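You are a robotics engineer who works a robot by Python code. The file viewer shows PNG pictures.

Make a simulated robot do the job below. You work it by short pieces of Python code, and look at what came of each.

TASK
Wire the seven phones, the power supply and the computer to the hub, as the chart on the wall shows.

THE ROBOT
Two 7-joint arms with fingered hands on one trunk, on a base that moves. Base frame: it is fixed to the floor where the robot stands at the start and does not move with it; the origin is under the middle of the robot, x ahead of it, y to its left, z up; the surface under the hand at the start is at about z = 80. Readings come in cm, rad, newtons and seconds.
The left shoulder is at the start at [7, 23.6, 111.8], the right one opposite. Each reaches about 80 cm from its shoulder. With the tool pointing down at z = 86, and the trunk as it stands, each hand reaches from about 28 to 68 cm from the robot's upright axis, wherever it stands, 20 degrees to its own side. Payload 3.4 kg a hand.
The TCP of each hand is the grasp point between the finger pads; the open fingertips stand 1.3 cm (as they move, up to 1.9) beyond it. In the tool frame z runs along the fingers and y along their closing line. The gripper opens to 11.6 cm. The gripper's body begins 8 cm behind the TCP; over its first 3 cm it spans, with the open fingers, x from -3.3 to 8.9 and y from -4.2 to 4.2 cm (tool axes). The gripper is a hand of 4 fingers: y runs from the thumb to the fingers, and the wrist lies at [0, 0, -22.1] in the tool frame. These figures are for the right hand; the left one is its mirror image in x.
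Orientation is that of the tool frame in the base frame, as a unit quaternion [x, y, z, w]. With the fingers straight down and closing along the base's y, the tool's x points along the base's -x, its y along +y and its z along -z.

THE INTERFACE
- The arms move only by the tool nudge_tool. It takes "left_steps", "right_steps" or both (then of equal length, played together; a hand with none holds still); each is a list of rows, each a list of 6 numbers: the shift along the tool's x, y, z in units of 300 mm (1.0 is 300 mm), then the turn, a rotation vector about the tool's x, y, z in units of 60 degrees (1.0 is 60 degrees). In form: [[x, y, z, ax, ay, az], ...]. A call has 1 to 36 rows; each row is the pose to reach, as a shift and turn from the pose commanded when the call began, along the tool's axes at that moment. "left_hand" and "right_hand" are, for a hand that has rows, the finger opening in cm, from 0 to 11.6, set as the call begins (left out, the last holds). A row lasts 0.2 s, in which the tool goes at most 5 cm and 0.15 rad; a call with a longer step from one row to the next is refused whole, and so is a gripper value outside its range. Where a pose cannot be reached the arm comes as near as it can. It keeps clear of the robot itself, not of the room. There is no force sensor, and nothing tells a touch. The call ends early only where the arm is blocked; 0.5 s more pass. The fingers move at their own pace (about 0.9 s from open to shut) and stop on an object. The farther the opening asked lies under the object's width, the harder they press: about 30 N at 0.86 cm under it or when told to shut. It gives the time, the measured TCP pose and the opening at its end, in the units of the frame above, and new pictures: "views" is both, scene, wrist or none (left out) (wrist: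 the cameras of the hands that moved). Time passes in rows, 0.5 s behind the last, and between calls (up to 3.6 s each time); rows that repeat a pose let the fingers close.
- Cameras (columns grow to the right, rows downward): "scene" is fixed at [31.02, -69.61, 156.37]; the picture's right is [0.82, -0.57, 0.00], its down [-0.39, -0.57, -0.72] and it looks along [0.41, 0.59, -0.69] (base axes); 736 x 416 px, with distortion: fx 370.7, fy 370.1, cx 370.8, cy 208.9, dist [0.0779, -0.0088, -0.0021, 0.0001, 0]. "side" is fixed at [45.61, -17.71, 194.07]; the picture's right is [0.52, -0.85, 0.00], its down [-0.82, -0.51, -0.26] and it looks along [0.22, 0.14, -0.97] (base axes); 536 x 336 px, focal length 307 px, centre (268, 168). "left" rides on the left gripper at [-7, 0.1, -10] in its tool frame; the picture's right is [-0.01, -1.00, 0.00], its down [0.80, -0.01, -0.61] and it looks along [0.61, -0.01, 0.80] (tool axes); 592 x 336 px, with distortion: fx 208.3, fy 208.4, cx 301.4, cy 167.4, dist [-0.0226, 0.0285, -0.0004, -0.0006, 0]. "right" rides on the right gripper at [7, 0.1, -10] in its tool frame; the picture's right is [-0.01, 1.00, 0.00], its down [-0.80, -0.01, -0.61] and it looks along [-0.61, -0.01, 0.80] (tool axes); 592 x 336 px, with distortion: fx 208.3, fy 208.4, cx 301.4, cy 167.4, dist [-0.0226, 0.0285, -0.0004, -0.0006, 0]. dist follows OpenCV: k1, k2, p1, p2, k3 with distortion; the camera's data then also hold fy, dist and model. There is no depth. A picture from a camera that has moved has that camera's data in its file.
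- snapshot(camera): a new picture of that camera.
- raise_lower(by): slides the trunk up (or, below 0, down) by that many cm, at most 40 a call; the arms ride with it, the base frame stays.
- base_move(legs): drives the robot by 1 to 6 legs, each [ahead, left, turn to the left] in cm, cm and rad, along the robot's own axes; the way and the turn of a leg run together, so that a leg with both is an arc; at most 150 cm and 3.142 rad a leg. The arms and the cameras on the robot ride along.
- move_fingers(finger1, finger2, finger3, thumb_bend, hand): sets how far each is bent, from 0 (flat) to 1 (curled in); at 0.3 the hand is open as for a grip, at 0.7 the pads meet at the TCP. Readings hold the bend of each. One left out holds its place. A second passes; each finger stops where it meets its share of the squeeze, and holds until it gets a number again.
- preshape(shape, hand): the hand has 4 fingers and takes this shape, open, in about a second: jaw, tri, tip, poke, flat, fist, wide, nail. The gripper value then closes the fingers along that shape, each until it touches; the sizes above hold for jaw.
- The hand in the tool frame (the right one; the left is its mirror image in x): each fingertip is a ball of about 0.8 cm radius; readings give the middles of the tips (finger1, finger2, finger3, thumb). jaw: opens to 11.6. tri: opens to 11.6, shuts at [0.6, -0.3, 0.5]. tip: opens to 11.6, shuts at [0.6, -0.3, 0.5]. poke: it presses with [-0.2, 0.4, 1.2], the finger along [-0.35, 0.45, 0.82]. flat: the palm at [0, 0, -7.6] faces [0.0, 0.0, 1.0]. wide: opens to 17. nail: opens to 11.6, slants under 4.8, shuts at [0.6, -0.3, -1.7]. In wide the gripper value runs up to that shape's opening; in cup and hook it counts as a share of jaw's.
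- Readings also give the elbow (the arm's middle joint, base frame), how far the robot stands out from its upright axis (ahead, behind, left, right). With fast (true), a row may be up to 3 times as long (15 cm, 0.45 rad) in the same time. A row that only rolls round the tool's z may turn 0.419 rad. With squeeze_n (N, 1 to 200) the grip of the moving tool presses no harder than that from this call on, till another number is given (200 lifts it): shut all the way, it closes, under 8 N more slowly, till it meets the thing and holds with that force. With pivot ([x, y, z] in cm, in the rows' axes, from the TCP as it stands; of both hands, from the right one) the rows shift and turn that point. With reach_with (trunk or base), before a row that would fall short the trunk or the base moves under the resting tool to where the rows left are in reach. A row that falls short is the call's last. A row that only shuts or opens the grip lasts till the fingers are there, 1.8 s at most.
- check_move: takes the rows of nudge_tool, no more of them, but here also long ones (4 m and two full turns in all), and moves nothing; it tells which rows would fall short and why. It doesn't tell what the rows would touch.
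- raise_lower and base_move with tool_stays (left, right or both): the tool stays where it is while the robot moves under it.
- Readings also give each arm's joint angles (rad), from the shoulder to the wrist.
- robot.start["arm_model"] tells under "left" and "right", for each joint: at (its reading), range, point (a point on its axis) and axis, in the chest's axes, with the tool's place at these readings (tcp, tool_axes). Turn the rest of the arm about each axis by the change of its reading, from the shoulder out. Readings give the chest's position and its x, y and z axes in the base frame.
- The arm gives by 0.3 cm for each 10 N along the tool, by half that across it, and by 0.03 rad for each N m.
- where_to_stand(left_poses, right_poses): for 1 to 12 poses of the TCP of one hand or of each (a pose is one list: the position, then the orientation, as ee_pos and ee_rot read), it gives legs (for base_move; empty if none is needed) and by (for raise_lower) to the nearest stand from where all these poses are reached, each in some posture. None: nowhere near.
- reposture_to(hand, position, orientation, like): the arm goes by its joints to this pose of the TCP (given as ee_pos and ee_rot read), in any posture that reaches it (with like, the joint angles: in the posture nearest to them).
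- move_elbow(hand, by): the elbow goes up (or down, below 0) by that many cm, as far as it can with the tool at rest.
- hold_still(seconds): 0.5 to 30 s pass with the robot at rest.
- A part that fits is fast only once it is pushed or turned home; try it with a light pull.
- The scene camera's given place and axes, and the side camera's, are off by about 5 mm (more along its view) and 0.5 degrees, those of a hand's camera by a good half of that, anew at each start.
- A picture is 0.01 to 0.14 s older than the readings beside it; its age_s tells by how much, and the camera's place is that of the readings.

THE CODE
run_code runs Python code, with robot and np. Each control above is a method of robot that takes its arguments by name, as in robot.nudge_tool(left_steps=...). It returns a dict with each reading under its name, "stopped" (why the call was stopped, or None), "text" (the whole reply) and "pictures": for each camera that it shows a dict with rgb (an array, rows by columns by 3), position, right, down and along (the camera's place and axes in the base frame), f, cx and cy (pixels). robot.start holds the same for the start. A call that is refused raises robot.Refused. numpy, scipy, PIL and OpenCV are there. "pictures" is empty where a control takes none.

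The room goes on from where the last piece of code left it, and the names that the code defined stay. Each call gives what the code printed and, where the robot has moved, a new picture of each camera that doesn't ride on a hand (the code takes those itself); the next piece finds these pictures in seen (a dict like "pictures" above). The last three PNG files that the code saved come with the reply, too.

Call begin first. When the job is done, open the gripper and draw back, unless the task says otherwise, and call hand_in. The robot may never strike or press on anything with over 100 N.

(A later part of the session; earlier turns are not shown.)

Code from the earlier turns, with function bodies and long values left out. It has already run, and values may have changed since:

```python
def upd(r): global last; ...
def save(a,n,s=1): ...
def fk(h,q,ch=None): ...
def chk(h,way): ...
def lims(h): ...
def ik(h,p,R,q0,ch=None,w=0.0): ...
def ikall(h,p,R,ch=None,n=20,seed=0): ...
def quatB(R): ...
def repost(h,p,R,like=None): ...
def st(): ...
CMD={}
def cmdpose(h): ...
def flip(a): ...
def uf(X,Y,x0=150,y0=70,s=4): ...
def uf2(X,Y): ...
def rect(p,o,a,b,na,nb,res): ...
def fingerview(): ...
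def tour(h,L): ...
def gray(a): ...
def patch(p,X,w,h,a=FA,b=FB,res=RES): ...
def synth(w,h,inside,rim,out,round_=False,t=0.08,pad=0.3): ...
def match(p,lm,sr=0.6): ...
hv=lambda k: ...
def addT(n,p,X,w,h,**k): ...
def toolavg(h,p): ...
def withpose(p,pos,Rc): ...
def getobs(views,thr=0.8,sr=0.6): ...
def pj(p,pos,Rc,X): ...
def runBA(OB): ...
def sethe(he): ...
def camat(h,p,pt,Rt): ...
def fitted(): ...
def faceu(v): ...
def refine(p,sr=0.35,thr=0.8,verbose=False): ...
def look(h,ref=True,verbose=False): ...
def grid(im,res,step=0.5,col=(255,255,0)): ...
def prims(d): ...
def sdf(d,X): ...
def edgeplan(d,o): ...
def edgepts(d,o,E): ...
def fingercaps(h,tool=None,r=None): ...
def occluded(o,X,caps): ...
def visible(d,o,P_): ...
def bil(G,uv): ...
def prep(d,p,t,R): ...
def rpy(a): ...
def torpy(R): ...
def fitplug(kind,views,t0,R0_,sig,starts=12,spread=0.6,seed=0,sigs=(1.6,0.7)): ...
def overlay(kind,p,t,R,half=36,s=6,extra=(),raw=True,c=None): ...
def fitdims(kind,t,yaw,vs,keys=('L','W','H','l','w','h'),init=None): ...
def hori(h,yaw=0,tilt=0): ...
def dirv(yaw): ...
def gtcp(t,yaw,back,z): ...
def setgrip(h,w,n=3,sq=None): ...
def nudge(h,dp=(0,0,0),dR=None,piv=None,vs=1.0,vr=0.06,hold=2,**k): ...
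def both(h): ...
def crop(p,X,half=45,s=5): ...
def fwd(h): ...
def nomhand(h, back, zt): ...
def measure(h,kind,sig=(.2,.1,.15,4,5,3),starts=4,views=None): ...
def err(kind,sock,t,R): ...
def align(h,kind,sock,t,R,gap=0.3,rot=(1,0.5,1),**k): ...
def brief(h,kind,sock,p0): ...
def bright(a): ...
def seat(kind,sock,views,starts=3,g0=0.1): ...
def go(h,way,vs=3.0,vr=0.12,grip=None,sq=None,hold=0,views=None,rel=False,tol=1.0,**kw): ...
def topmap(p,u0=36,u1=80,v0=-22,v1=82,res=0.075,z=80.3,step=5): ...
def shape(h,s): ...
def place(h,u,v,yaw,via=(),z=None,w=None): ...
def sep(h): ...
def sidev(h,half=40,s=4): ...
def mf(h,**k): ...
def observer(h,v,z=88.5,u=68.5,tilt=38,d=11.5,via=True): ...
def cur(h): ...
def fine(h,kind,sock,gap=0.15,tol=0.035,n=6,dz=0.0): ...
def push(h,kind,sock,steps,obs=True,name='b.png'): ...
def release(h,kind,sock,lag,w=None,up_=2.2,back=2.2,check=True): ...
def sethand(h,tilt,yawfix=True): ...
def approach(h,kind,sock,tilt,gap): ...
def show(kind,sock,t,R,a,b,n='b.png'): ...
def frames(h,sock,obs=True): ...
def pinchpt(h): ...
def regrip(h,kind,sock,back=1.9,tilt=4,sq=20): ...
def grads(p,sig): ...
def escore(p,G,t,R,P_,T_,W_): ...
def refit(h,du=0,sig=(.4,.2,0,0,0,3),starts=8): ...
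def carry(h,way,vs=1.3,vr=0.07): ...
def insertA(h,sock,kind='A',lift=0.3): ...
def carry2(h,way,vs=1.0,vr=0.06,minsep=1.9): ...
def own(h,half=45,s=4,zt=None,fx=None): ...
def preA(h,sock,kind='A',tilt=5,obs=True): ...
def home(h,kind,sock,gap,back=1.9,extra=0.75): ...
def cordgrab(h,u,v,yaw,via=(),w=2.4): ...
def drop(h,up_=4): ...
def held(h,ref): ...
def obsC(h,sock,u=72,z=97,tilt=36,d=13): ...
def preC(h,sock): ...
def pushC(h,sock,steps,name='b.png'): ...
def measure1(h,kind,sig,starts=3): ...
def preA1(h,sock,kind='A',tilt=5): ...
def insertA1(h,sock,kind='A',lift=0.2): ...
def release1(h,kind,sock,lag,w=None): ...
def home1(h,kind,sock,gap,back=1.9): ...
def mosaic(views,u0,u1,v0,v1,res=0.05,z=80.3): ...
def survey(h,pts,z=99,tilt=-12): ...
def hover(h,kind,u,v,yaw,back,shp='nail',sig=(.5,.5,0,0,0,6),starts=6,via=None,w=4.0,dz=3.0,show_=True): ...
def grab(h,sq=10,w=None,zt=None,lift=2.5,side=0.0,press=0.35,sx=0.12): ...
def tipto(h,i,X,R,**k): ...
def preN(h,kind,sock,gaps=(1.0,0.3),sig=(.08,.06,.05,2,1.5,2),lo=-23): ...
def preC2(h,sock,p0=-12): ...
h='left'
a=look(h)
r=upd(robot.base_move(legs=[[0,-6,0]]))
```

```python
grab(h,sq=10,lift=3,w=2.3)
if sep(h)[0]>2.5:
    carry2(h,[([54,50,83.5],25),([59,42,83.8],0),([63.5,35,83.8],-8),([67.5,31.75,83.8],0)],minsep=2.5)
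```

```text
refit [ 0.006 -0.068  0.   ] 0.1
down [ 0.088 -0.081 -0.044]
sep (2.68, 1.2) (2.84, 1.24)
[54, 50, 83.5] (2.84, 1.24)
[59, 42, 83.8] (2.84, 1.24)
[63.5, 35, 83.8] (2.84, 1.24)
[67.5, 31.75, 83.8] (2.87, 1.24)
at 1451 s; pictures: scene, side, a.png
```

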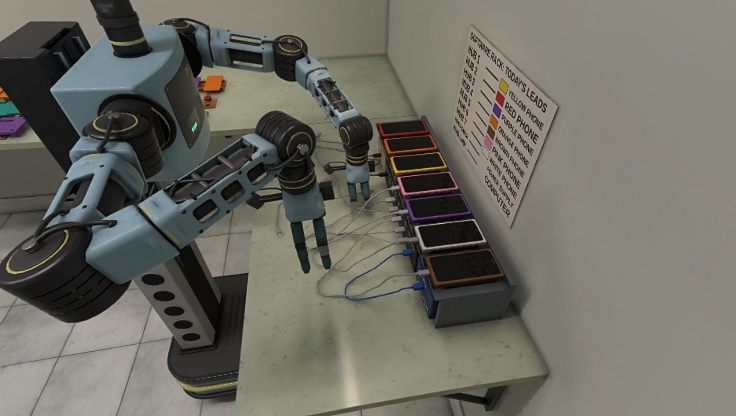

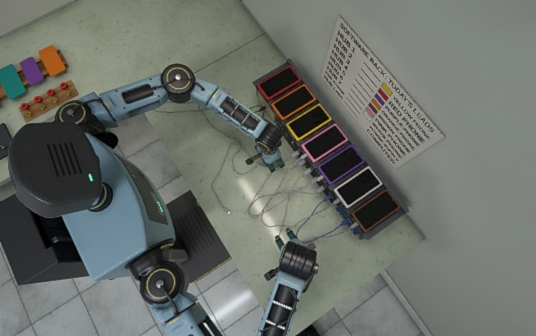

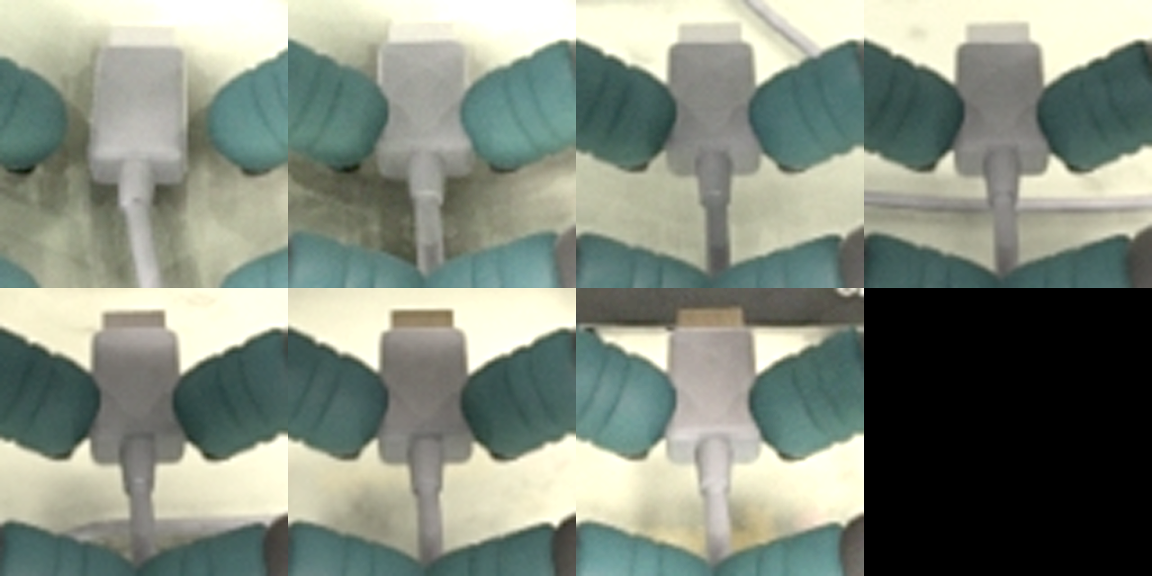

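```python
preA1(h,'h2')
```

```text
plug [75.517 31.787 84.71 ] rpy [-0.095 -5.543  2.287] inhand [4.174 0.125 1.222] [-0.153 -0.699  1.992] score 165 n 6
plug [76.438 31.715 84.647] rpy [-0.407 -5.68   0.876] inhand [4.178 0.133 1.222] [-0.113 -0.699  2.318] score 143 n 4
[-0.34  -0.017 -0.039] (2.84, 1.24)
at 1463 s; pictures: scene, side, b.png
```

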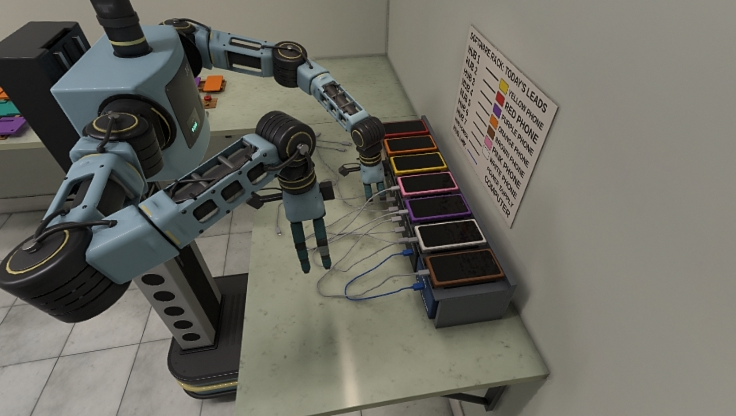

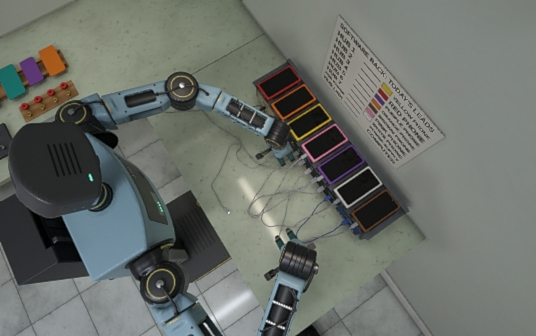

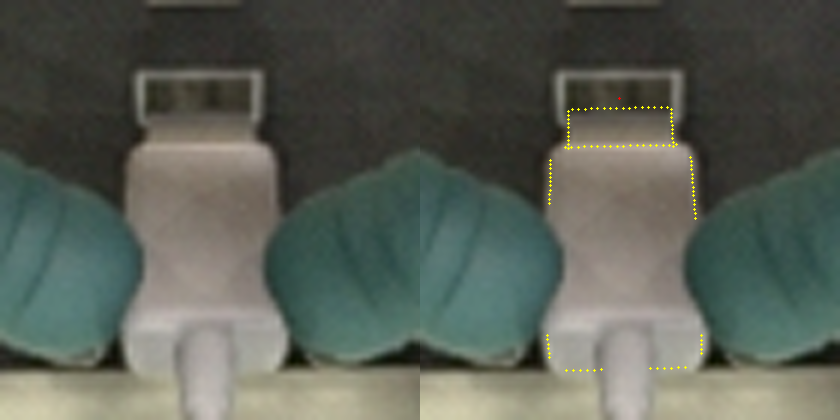

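```python
insertA1(h,'h2')
```

```text
fine [-0.342 -0.011 -0.041] 4
fine [-0.152  0.016  0.008] 4
gap(no slip) 1.10 tip [0.017 0.007] (2.84, 1.24) 4
gap(no slip) 0.54 tip [0.073 0.067] (2.84, 1.24) 6
gap(no slip) 0.38 tip [0.06  0.468] (2.84, 1.24) 5
gap(no slip) 0.11 tip [0.094 0.432] (2.84, 1.24) 4
gap(no slip) -0.15 tip [0.006 0.492] (2.76, 1.19) 4
at 1478 s; pictures: scene, side, a.png
```

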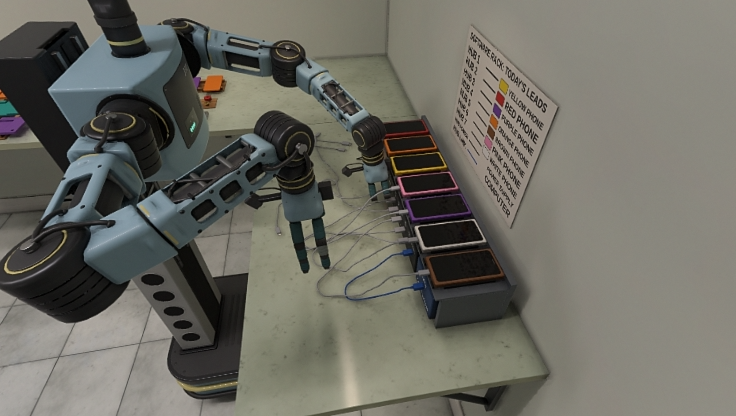

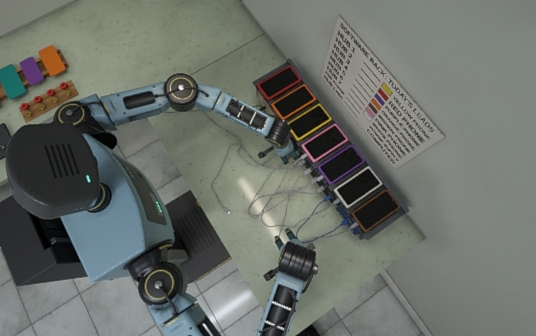

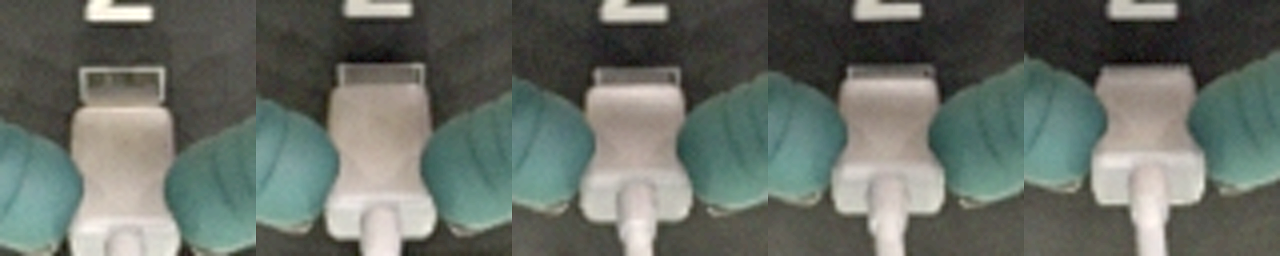

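```python
g=release1(h,'A','h2',0.5)
```

```text
h2 gap 0.33 [0.023 0.047] [ 0.    -0.165 -0.467] 233 4
at 1483 s; pictures: scene, side, b.png
```

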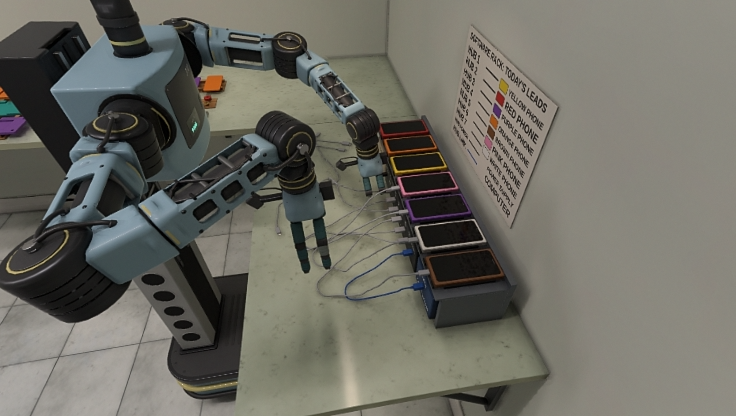

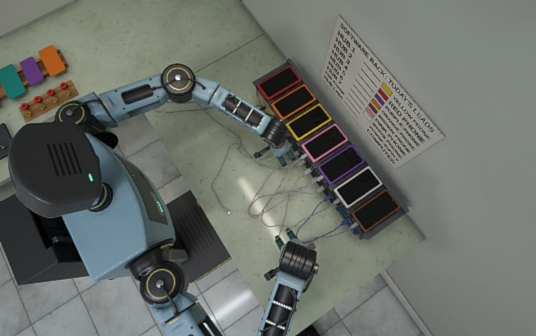

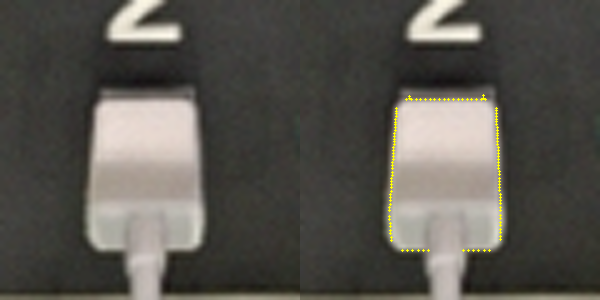

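```python
go(h,([68,38,91],hori(h,0,4)));shape(h,'jaw');setgrip(h,2.5,5)
g=home1(h,'A','h2',g,back=1.6)
```

```text
regrip err [-0.014  0.024  0.057]
(2.53, 1.11)
gap(no slip) 0.19 lag 0.35 [-0.073 -0.086] (2.53, 1.11) 2
gap(no slip) -0.09 lag 0.36 [-0.09  -0.026] (2.53, 1.11) 4
gap(no slip) -0.20 lag 0.55 [-0.075 -0.005] (2.53, 1.11) 4
h2 gap -0.05 [-0.04   0.046] [-0.    -0.075  0.397] 189 2
at 1504 s; pictures: scene, side, a.png, b.png
```

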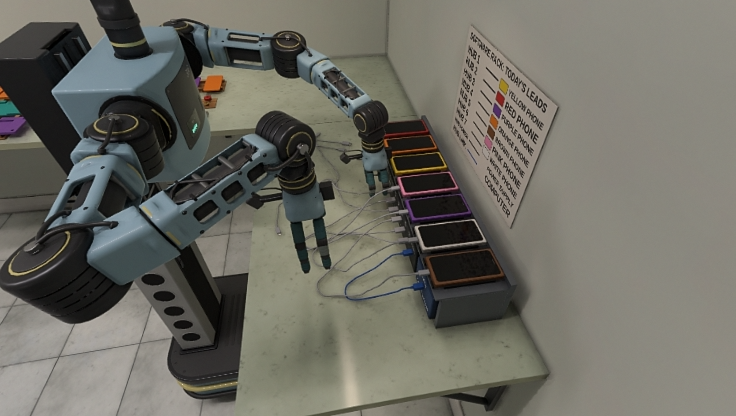

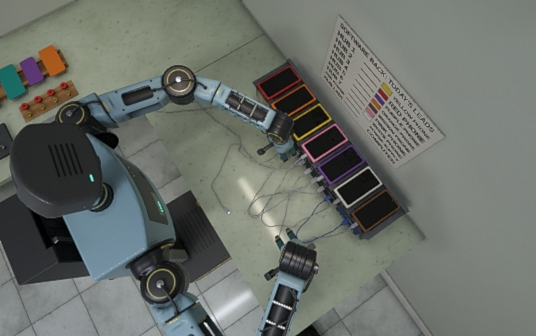

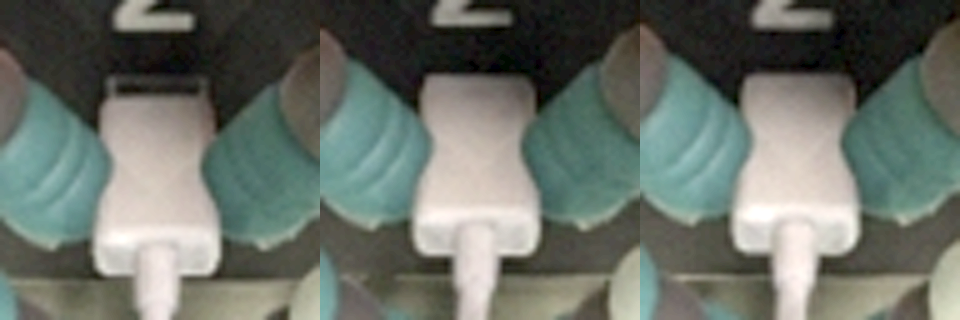

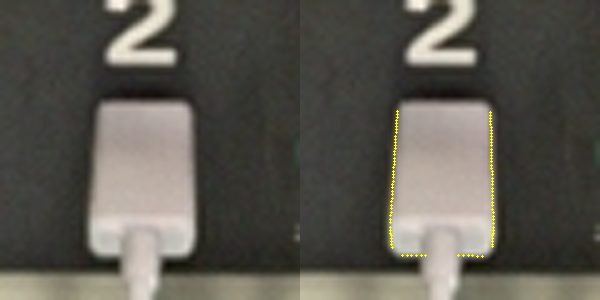

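```python
go(h,[([67,35,92],hori(h,0,0)),([62,42,99],hori(h,0,-12))],vs=2)
vs=survey(h,[(62,42),(50,36),(50,52),(48,70),(60,68)],z=99)
save(mosaic(vs,36,80,16,86,0.055),'a.png')
```

```text
at 1516 s; pictures: scene, side, a.png
```

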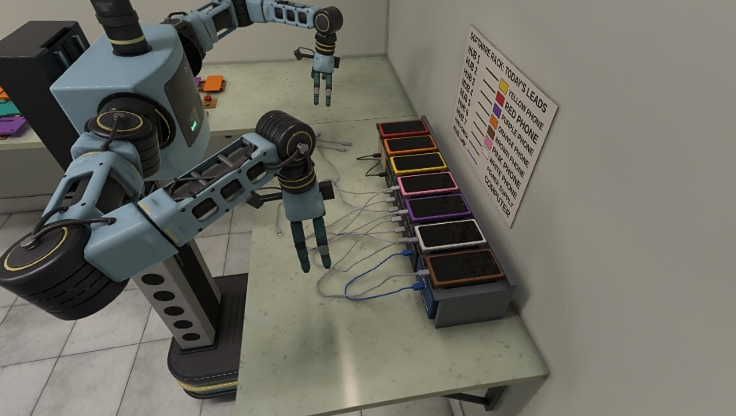

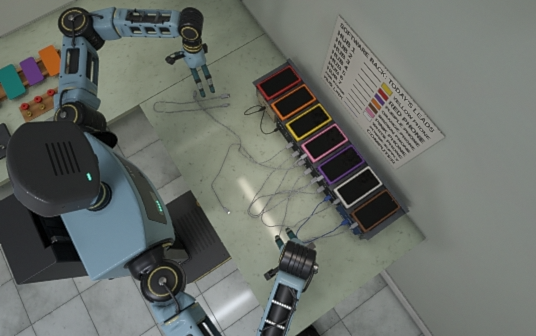

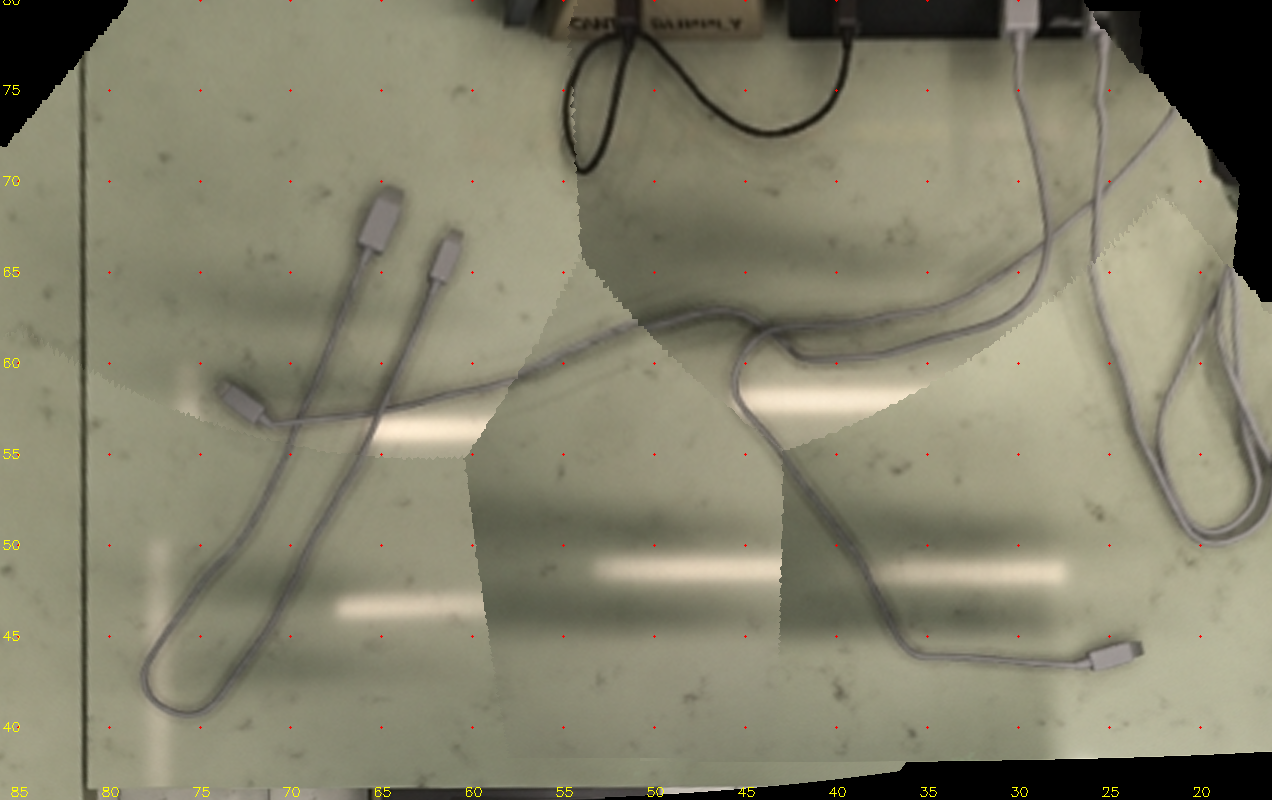

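```python
hover(h,'C',66.76,61.15,-21.8,2.9,w=3.0,via=[([61,63.5,90],hori(h,-21))])
```

```text
found [66.742 61.048 80.295] -21.2 scores [108, 108, 141, 137, 89] n 2
at 1519 s; pictures: scene, side, a.png
```

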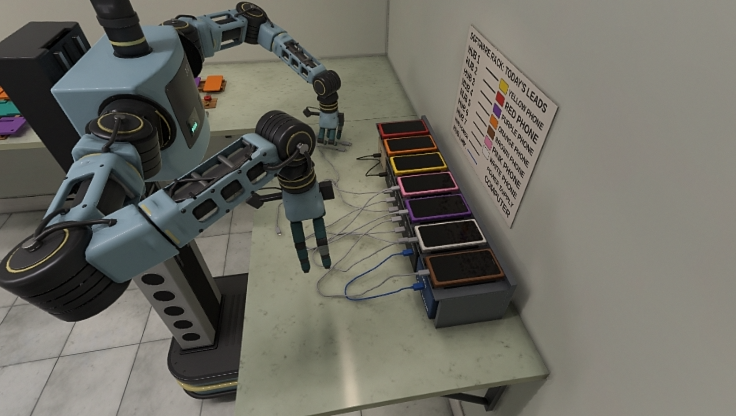

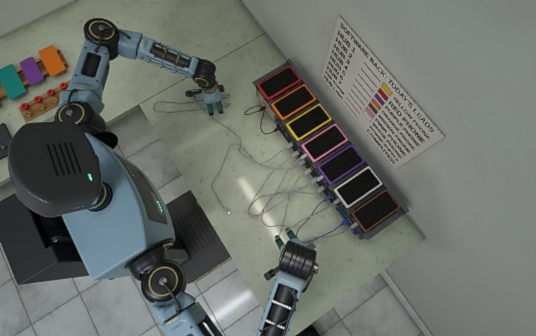

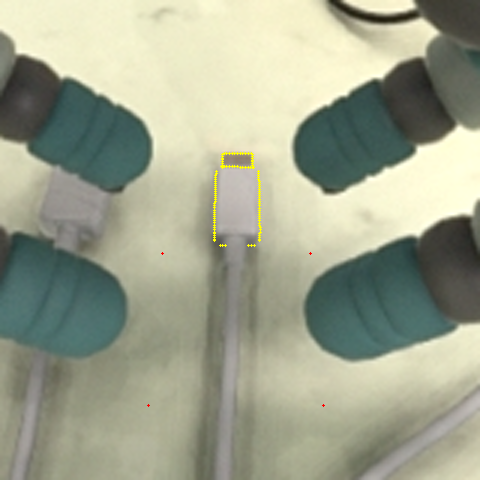

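```python
grab(h,sq=10,lift=3,w=2.2)
carry2(h,[([58,58,84],-40),([52,54,83.5],-62),([48.5,52,82],-75),([48.5,51.5,79.3],-75)],minsep=0)
setgrip(h,2.4,5);nudge(h,[0,0,4],vs=1.2);nudge(h,[0,0,2],grip=6)
a=look(h);save(topmap(a,40,60,40,62,0.03,step=2,z=80.4),'b.png')
```

```text
refit [-0.058  0.107  0.   ] -0.7
down [ 0.026 -0.184 -0.096]
sep (1.18, 1.3) (1.18, 1.21)
[58, 58, 84] (1.18, 1.21)
[52, 54, 83.5] (1.18, 1.21)
[48.5, 52, 82] (1.18, 1.21)
[48.5, 51.5, 79.3] (1.18, 1.21)
at 1536 s; pictures: scene, side, a.png, b.png
```

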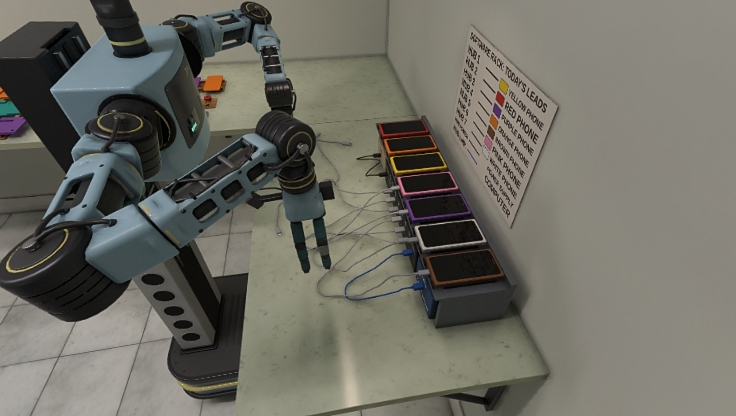

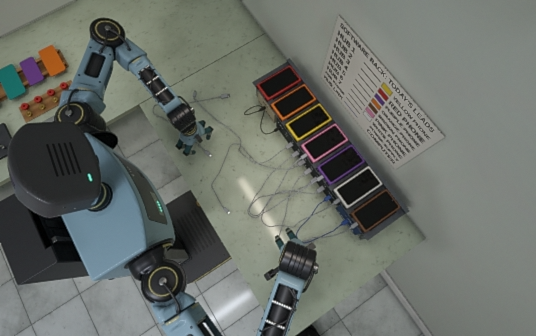

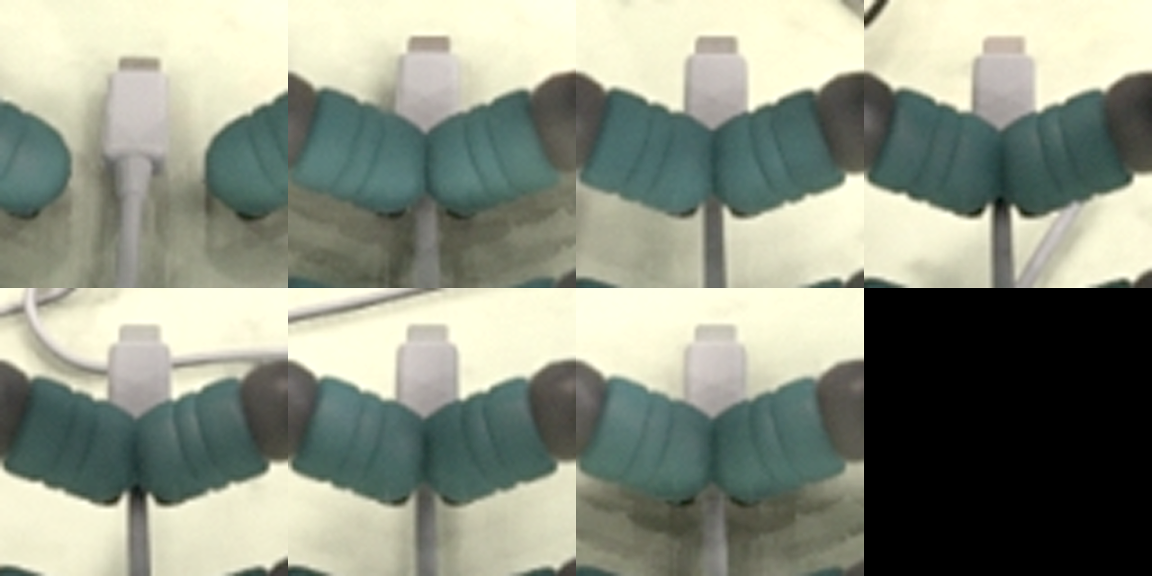

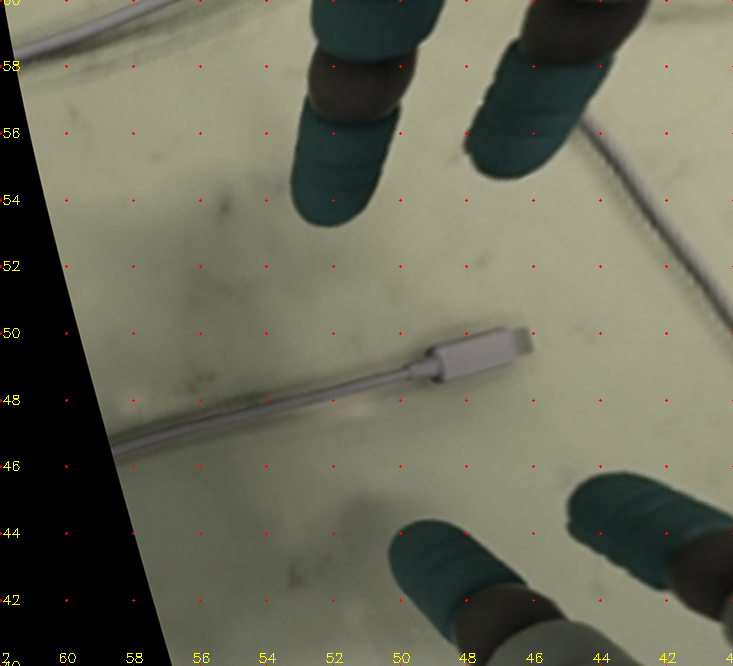

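```python
hover(h,'A',68.8,64.7,-23,2.1,via=[([56,58,90],hori(h,-45))])
```

```text
found [68.832 64.571 80.38 ] -23.2 scores [134, 201, 205, 201, 106] n 3
at 1539 s; pictures: scene, side, a.png
```

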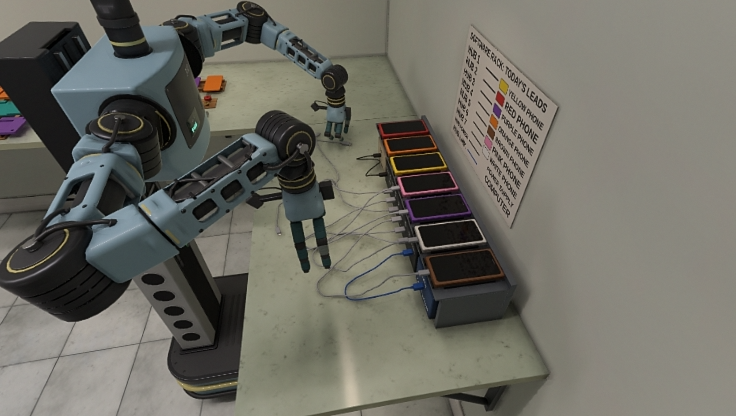

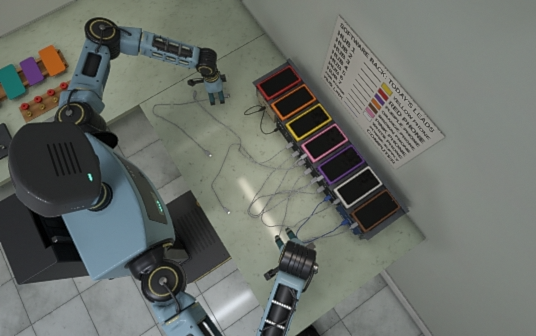

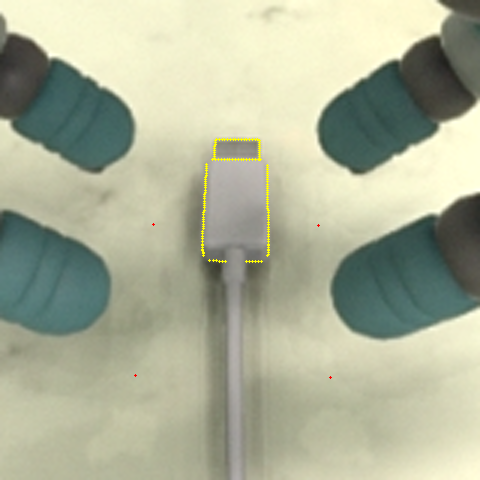

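```python
grab(h,sq=10,lift=2.5,w=2.3)
if sep(h)[0]>2.5:
    carry2(h,[([64.5,58,82.5],-55),([65,49,83],-60),([65.5,41,83.6],-40),([66,35,83.8],-15),([67.5,35.75,83.8],0)],minsep=2.5)
```

```text
refit [-0.041  0.01   0.   ] -0.2
down [ 0.007 -0.08  -0.061]
sep (2.71, 1.26) (2.71, 1.32)
[64.5, 58, 82.5] (2.71, 1.32)
[65, 49, 83] (2.71, 1.32)
[65.5, 41, 83.6] (2.71, 1.32)
[66, 35, 83.8] (2.71, 1.32)
[67.5, 35.75, 83.8] (2.71, 1.32)
at 1562 s; pictures: scene, side, a.png
```

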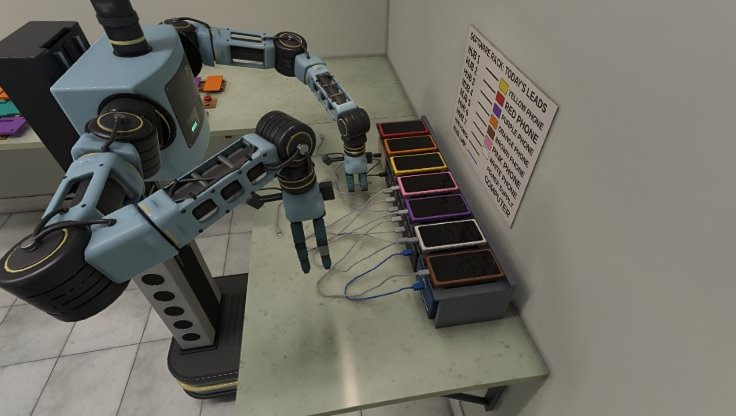

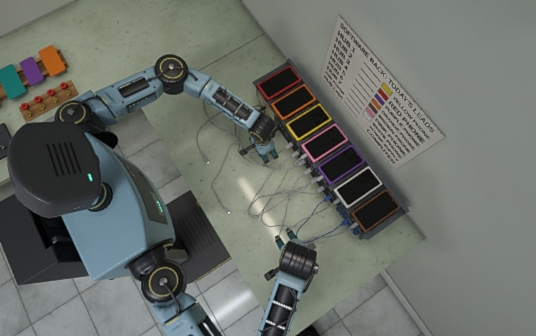

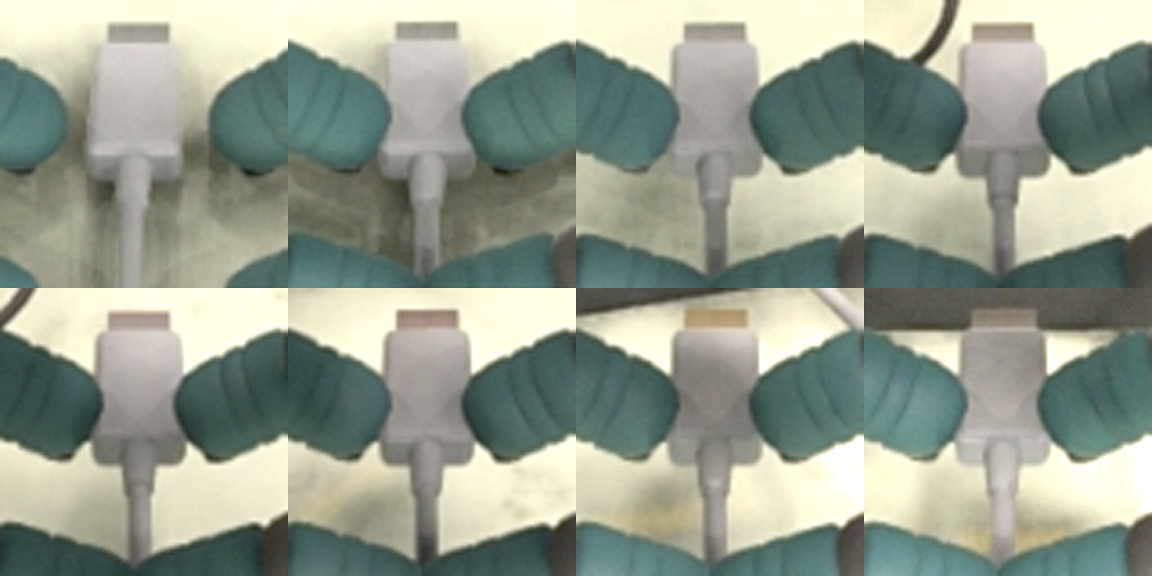

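```python
preA1(h,'h1')
```

```text
plug [75.624 35.889 84.722] rpy [-0.43  -5.783  0.878] inhand [4.161 0.032 1.222] [-0.086 -0.7    0.403] score 167 n 5
plug [76.425 35.733 84.702] rpy [ 0.13  -5.657  0.239] inhand [4.165 0.022 1.222] [-0.087 -0.7    0.298] score 152 n 5
[-0.337 -0.009  0.015] (2.71, 1.32)
at 1574 s; pictures: scene, side, b.png
```

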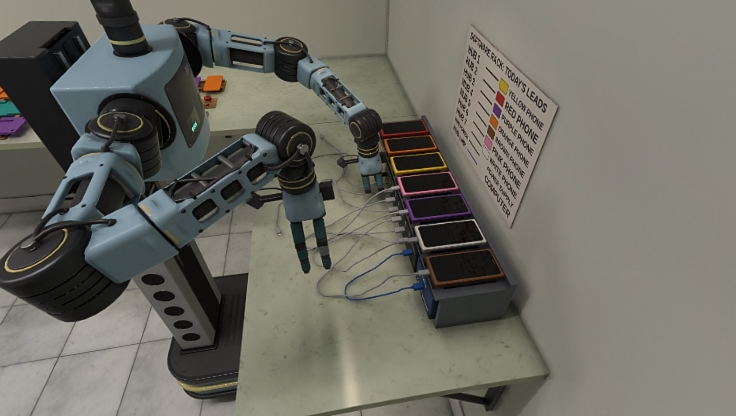

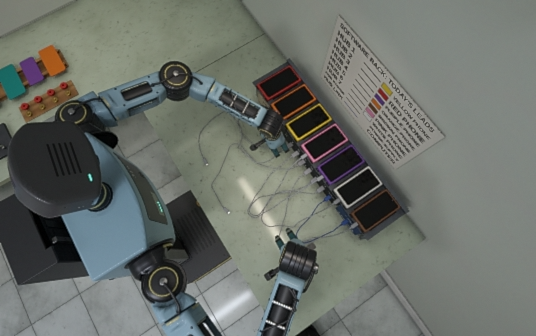

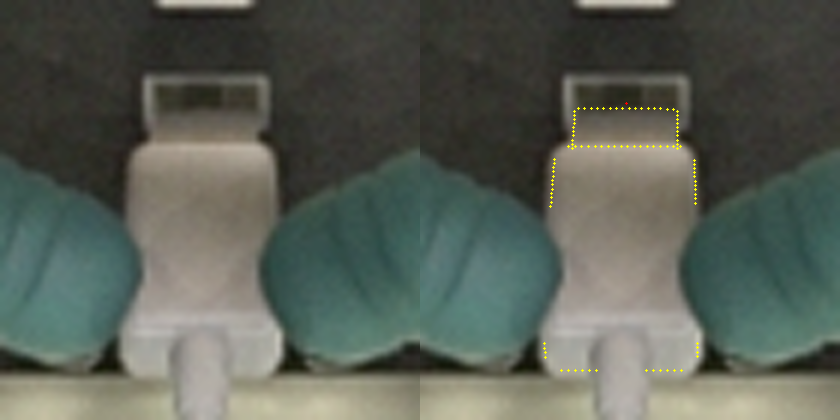

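```python
insertA1(h,'h1')
```

```text
fine [-0.336 -0.014  0.013] 5
fine [-0.121 -0.039 -0.061] 5
fine [-0.178  0.013 -0.034] 5
gap(no slip) 1.09 tip [ 0.037 -0.006] (2.71, 1.32) 5
gap(no slip) 0.60 tip [0.008 0.   ] (2.71, 1.32) 4
gap(no slip) 0.46 tip [-0.041  0.313] (2.71, 1.32) 4
gap(no slip) 0.16 tip [-0.033  0.383] (2.71, 1.32) 4
gap(no slip) -0.27 tip [-0.041  0.37 ] (2.71, 1.32) 4
at 1589 s; pictures: scene, side, a.png
```

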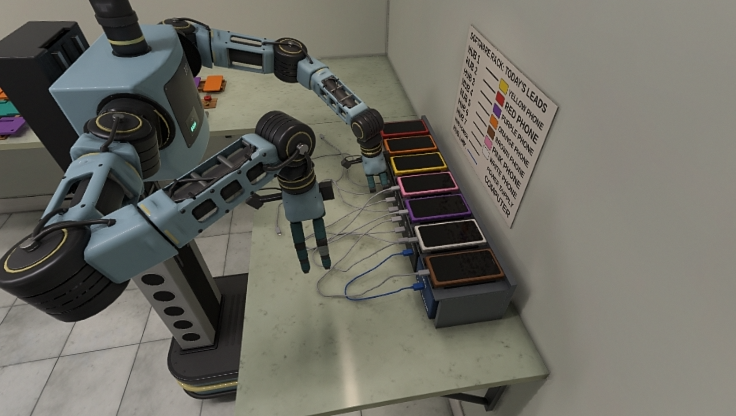

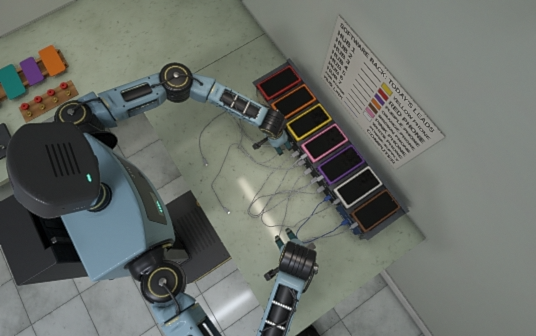

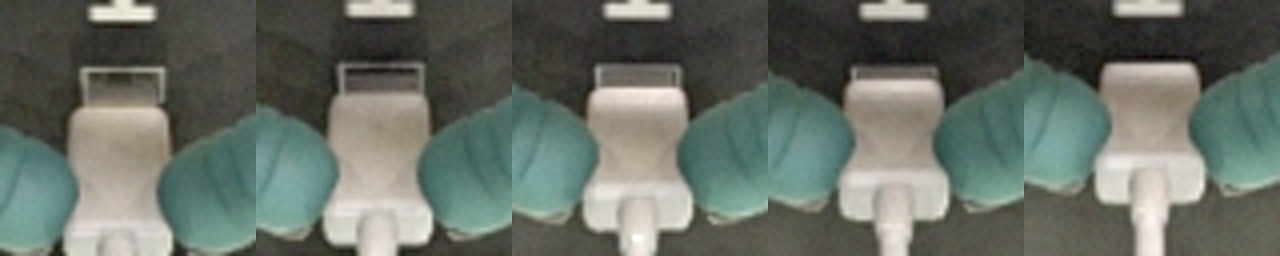

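```python
g=release1(h,'A','h1',0.5)
```

```text
h1 gap 0.07 [-0.01   0.055] [ 0.    -0.75   0.315] 253 4
at 1594 s; pictures: scene, side, b.png
```

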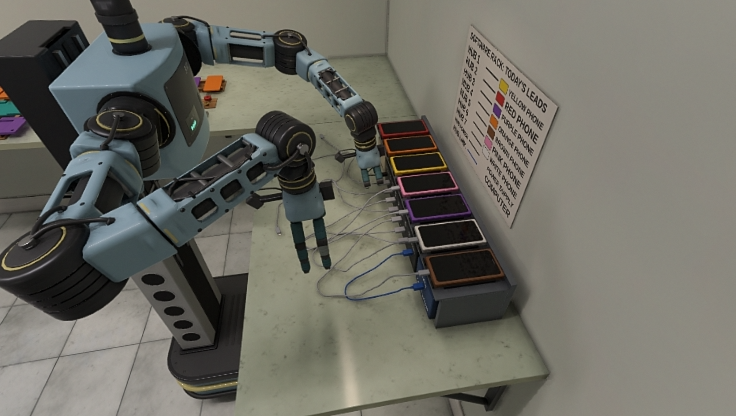

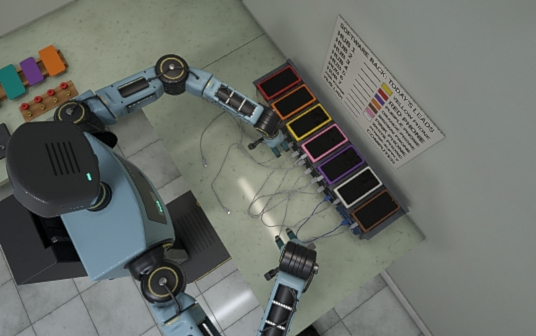

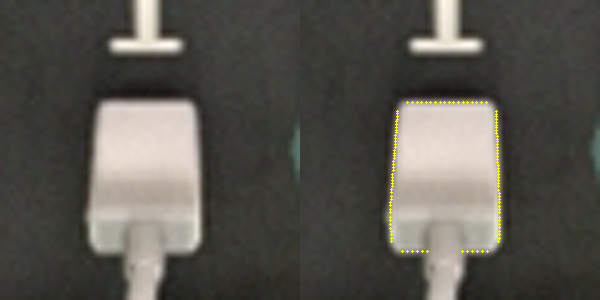

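```python
go(h,([68,38,91],hori(h,0,4)));shape(h,'jaw');setgrip(h,2.5,5)
g=home1(h,'A','h1',g,back=1.8)
```

```text
regrip err [-0.008 -0.019 -0.057]
(2.51, 1.47)
gap(no slip) 0.03 lag 0.18 [-0.028  0.016] (2.51, 1.35) 4
gap(no slip) -0.09 lag 0.36 [-0.031  0.04 ] (2.51, 1.36) 5
gap(no slip) -0.15 lag 0.60 [-0.057  0.034] (2.51, 1.36) 5
h1 gap 0.04 [-0.009  0.053] [ 0.    -0.579  0.219] 249 4
at 1614 s; pictures: scene, side, a.png, b.png
```

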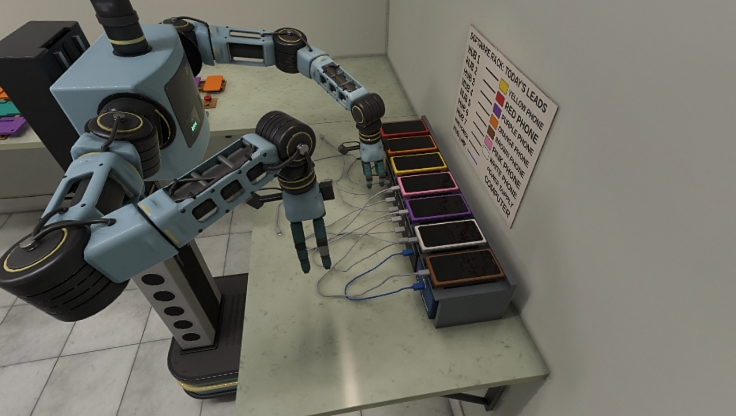

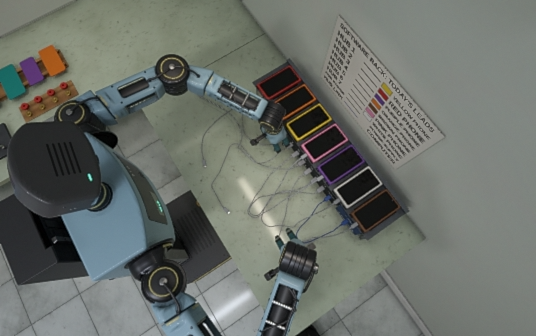

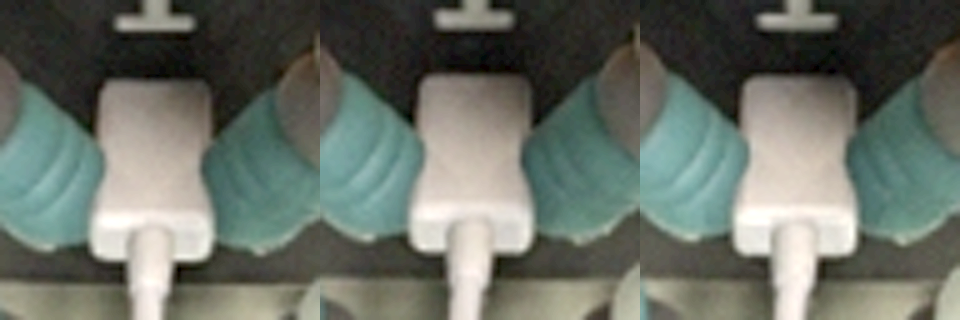

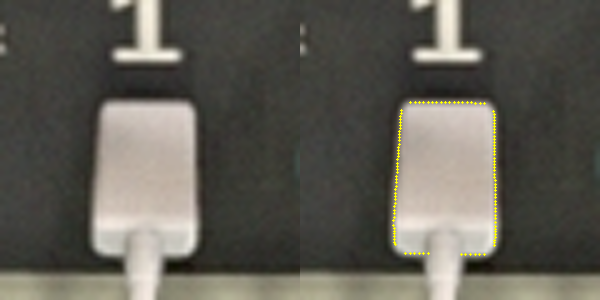

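```python
go(h,[([67,38,92],hori(h,0,0)),([62,42,99],hori(h,0,-12))],vs=2)
vs=survey(h,[(62,42),(50,34),(50,52),(52,68),(62,64)],z=99)
save(mosaic(vs,36,80,16,86,0.055),'a.png')
```

```text
at 1625 s; pictures: scene, side, a.png
```

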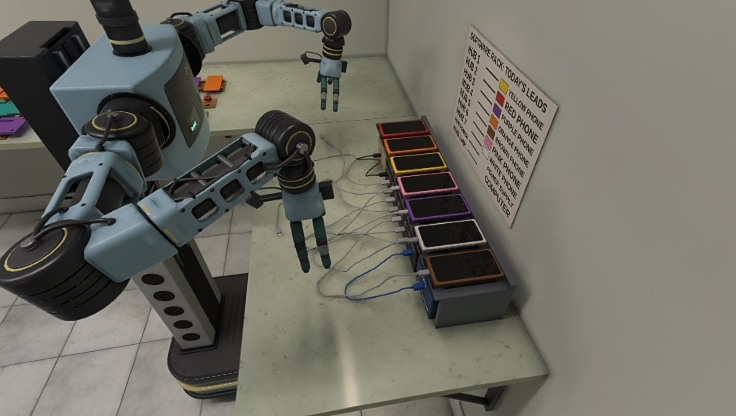

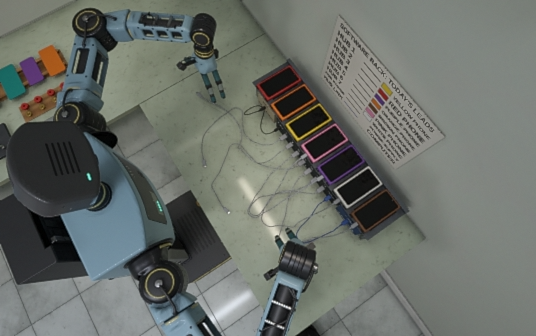

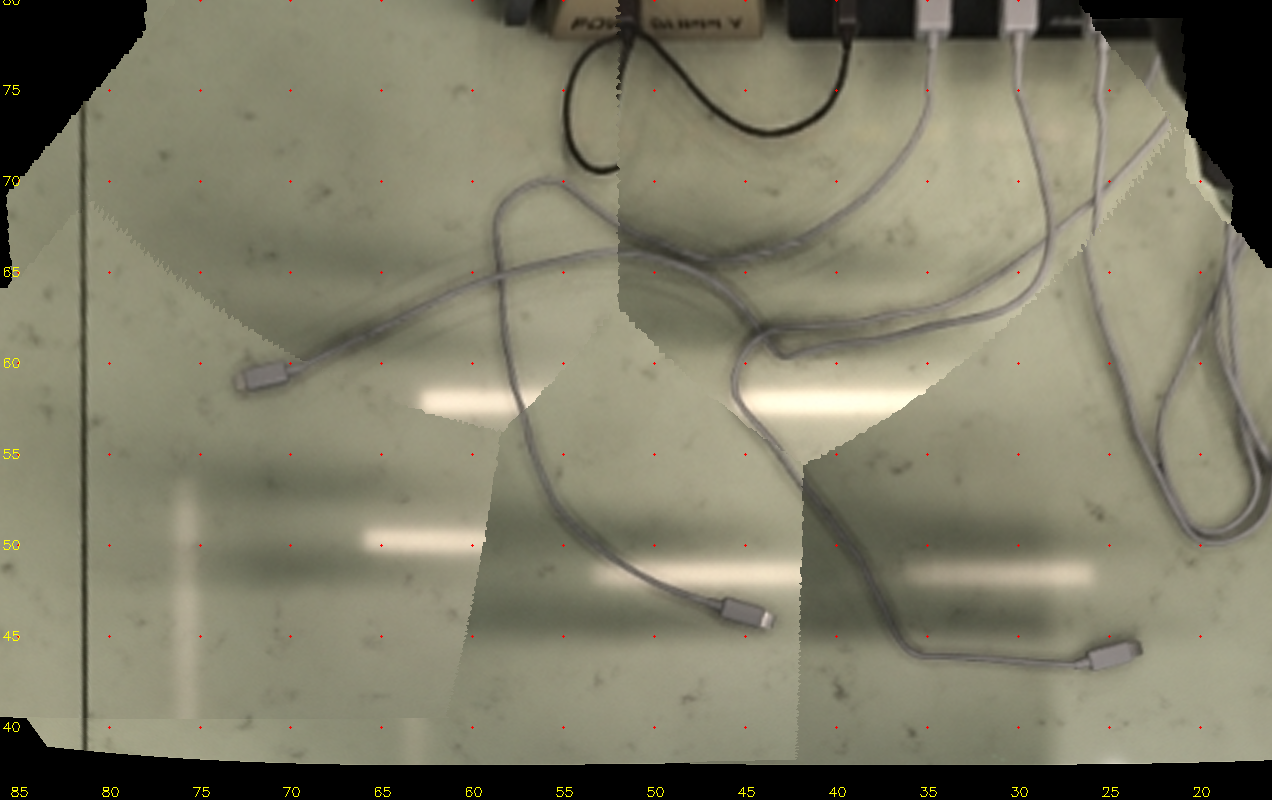

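```python
hover(h,'C',59.1,72.4,101,2.9,w=3.4,via=[([60,66,92],hori(h,50))])
```

```text
found [58.879 72.37  80.295] 103.3 scores [86, 88, 91, 75, 72] n 0
at 1630 s; pictures: scene, side, a.png
```

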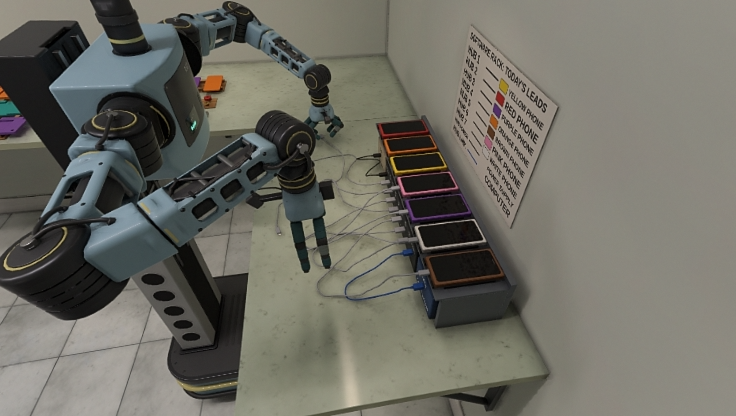

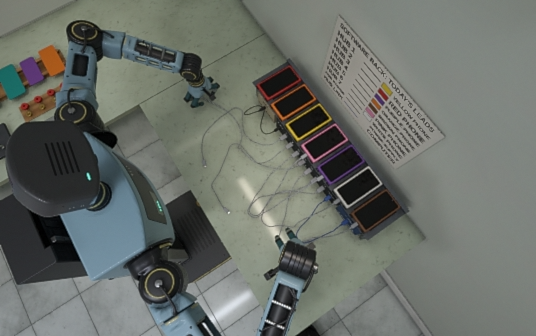

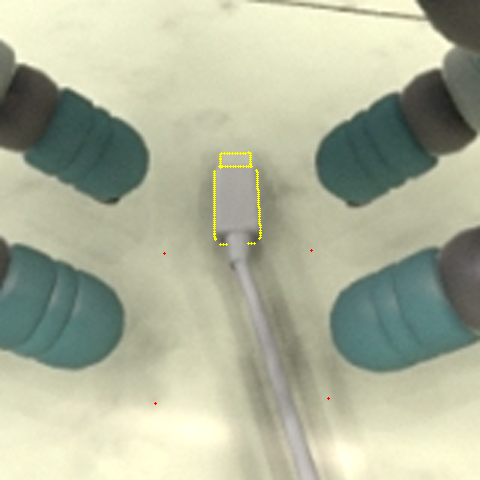

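```python
grab(h,sq=10,lift=2.5,w=2.8)
carry2(h,[([56,63,85],80),([52,56,88],45),([56,52,91],12),([62,52,92],0),([66.5,52,91.5],0)],minsep=0)
```

```text
refit [-0.056 -0.102  0.   ] -0.2
down [-0.188 -0.007 -0.052]
sep (1.46, 1.53) (0.89, 1.42)
[56, 63, 85] (0.89, 1.42)
[52, 56, 88] (0.89, 1.42)
[56, 52, 91] (0.89, 1.42)
[62, 52, 92] (0.89, 1.42)
[66.5, 52, 91.5] (0.89, 1.42)
at 1649 s; pictures: scene, side, a.png
```

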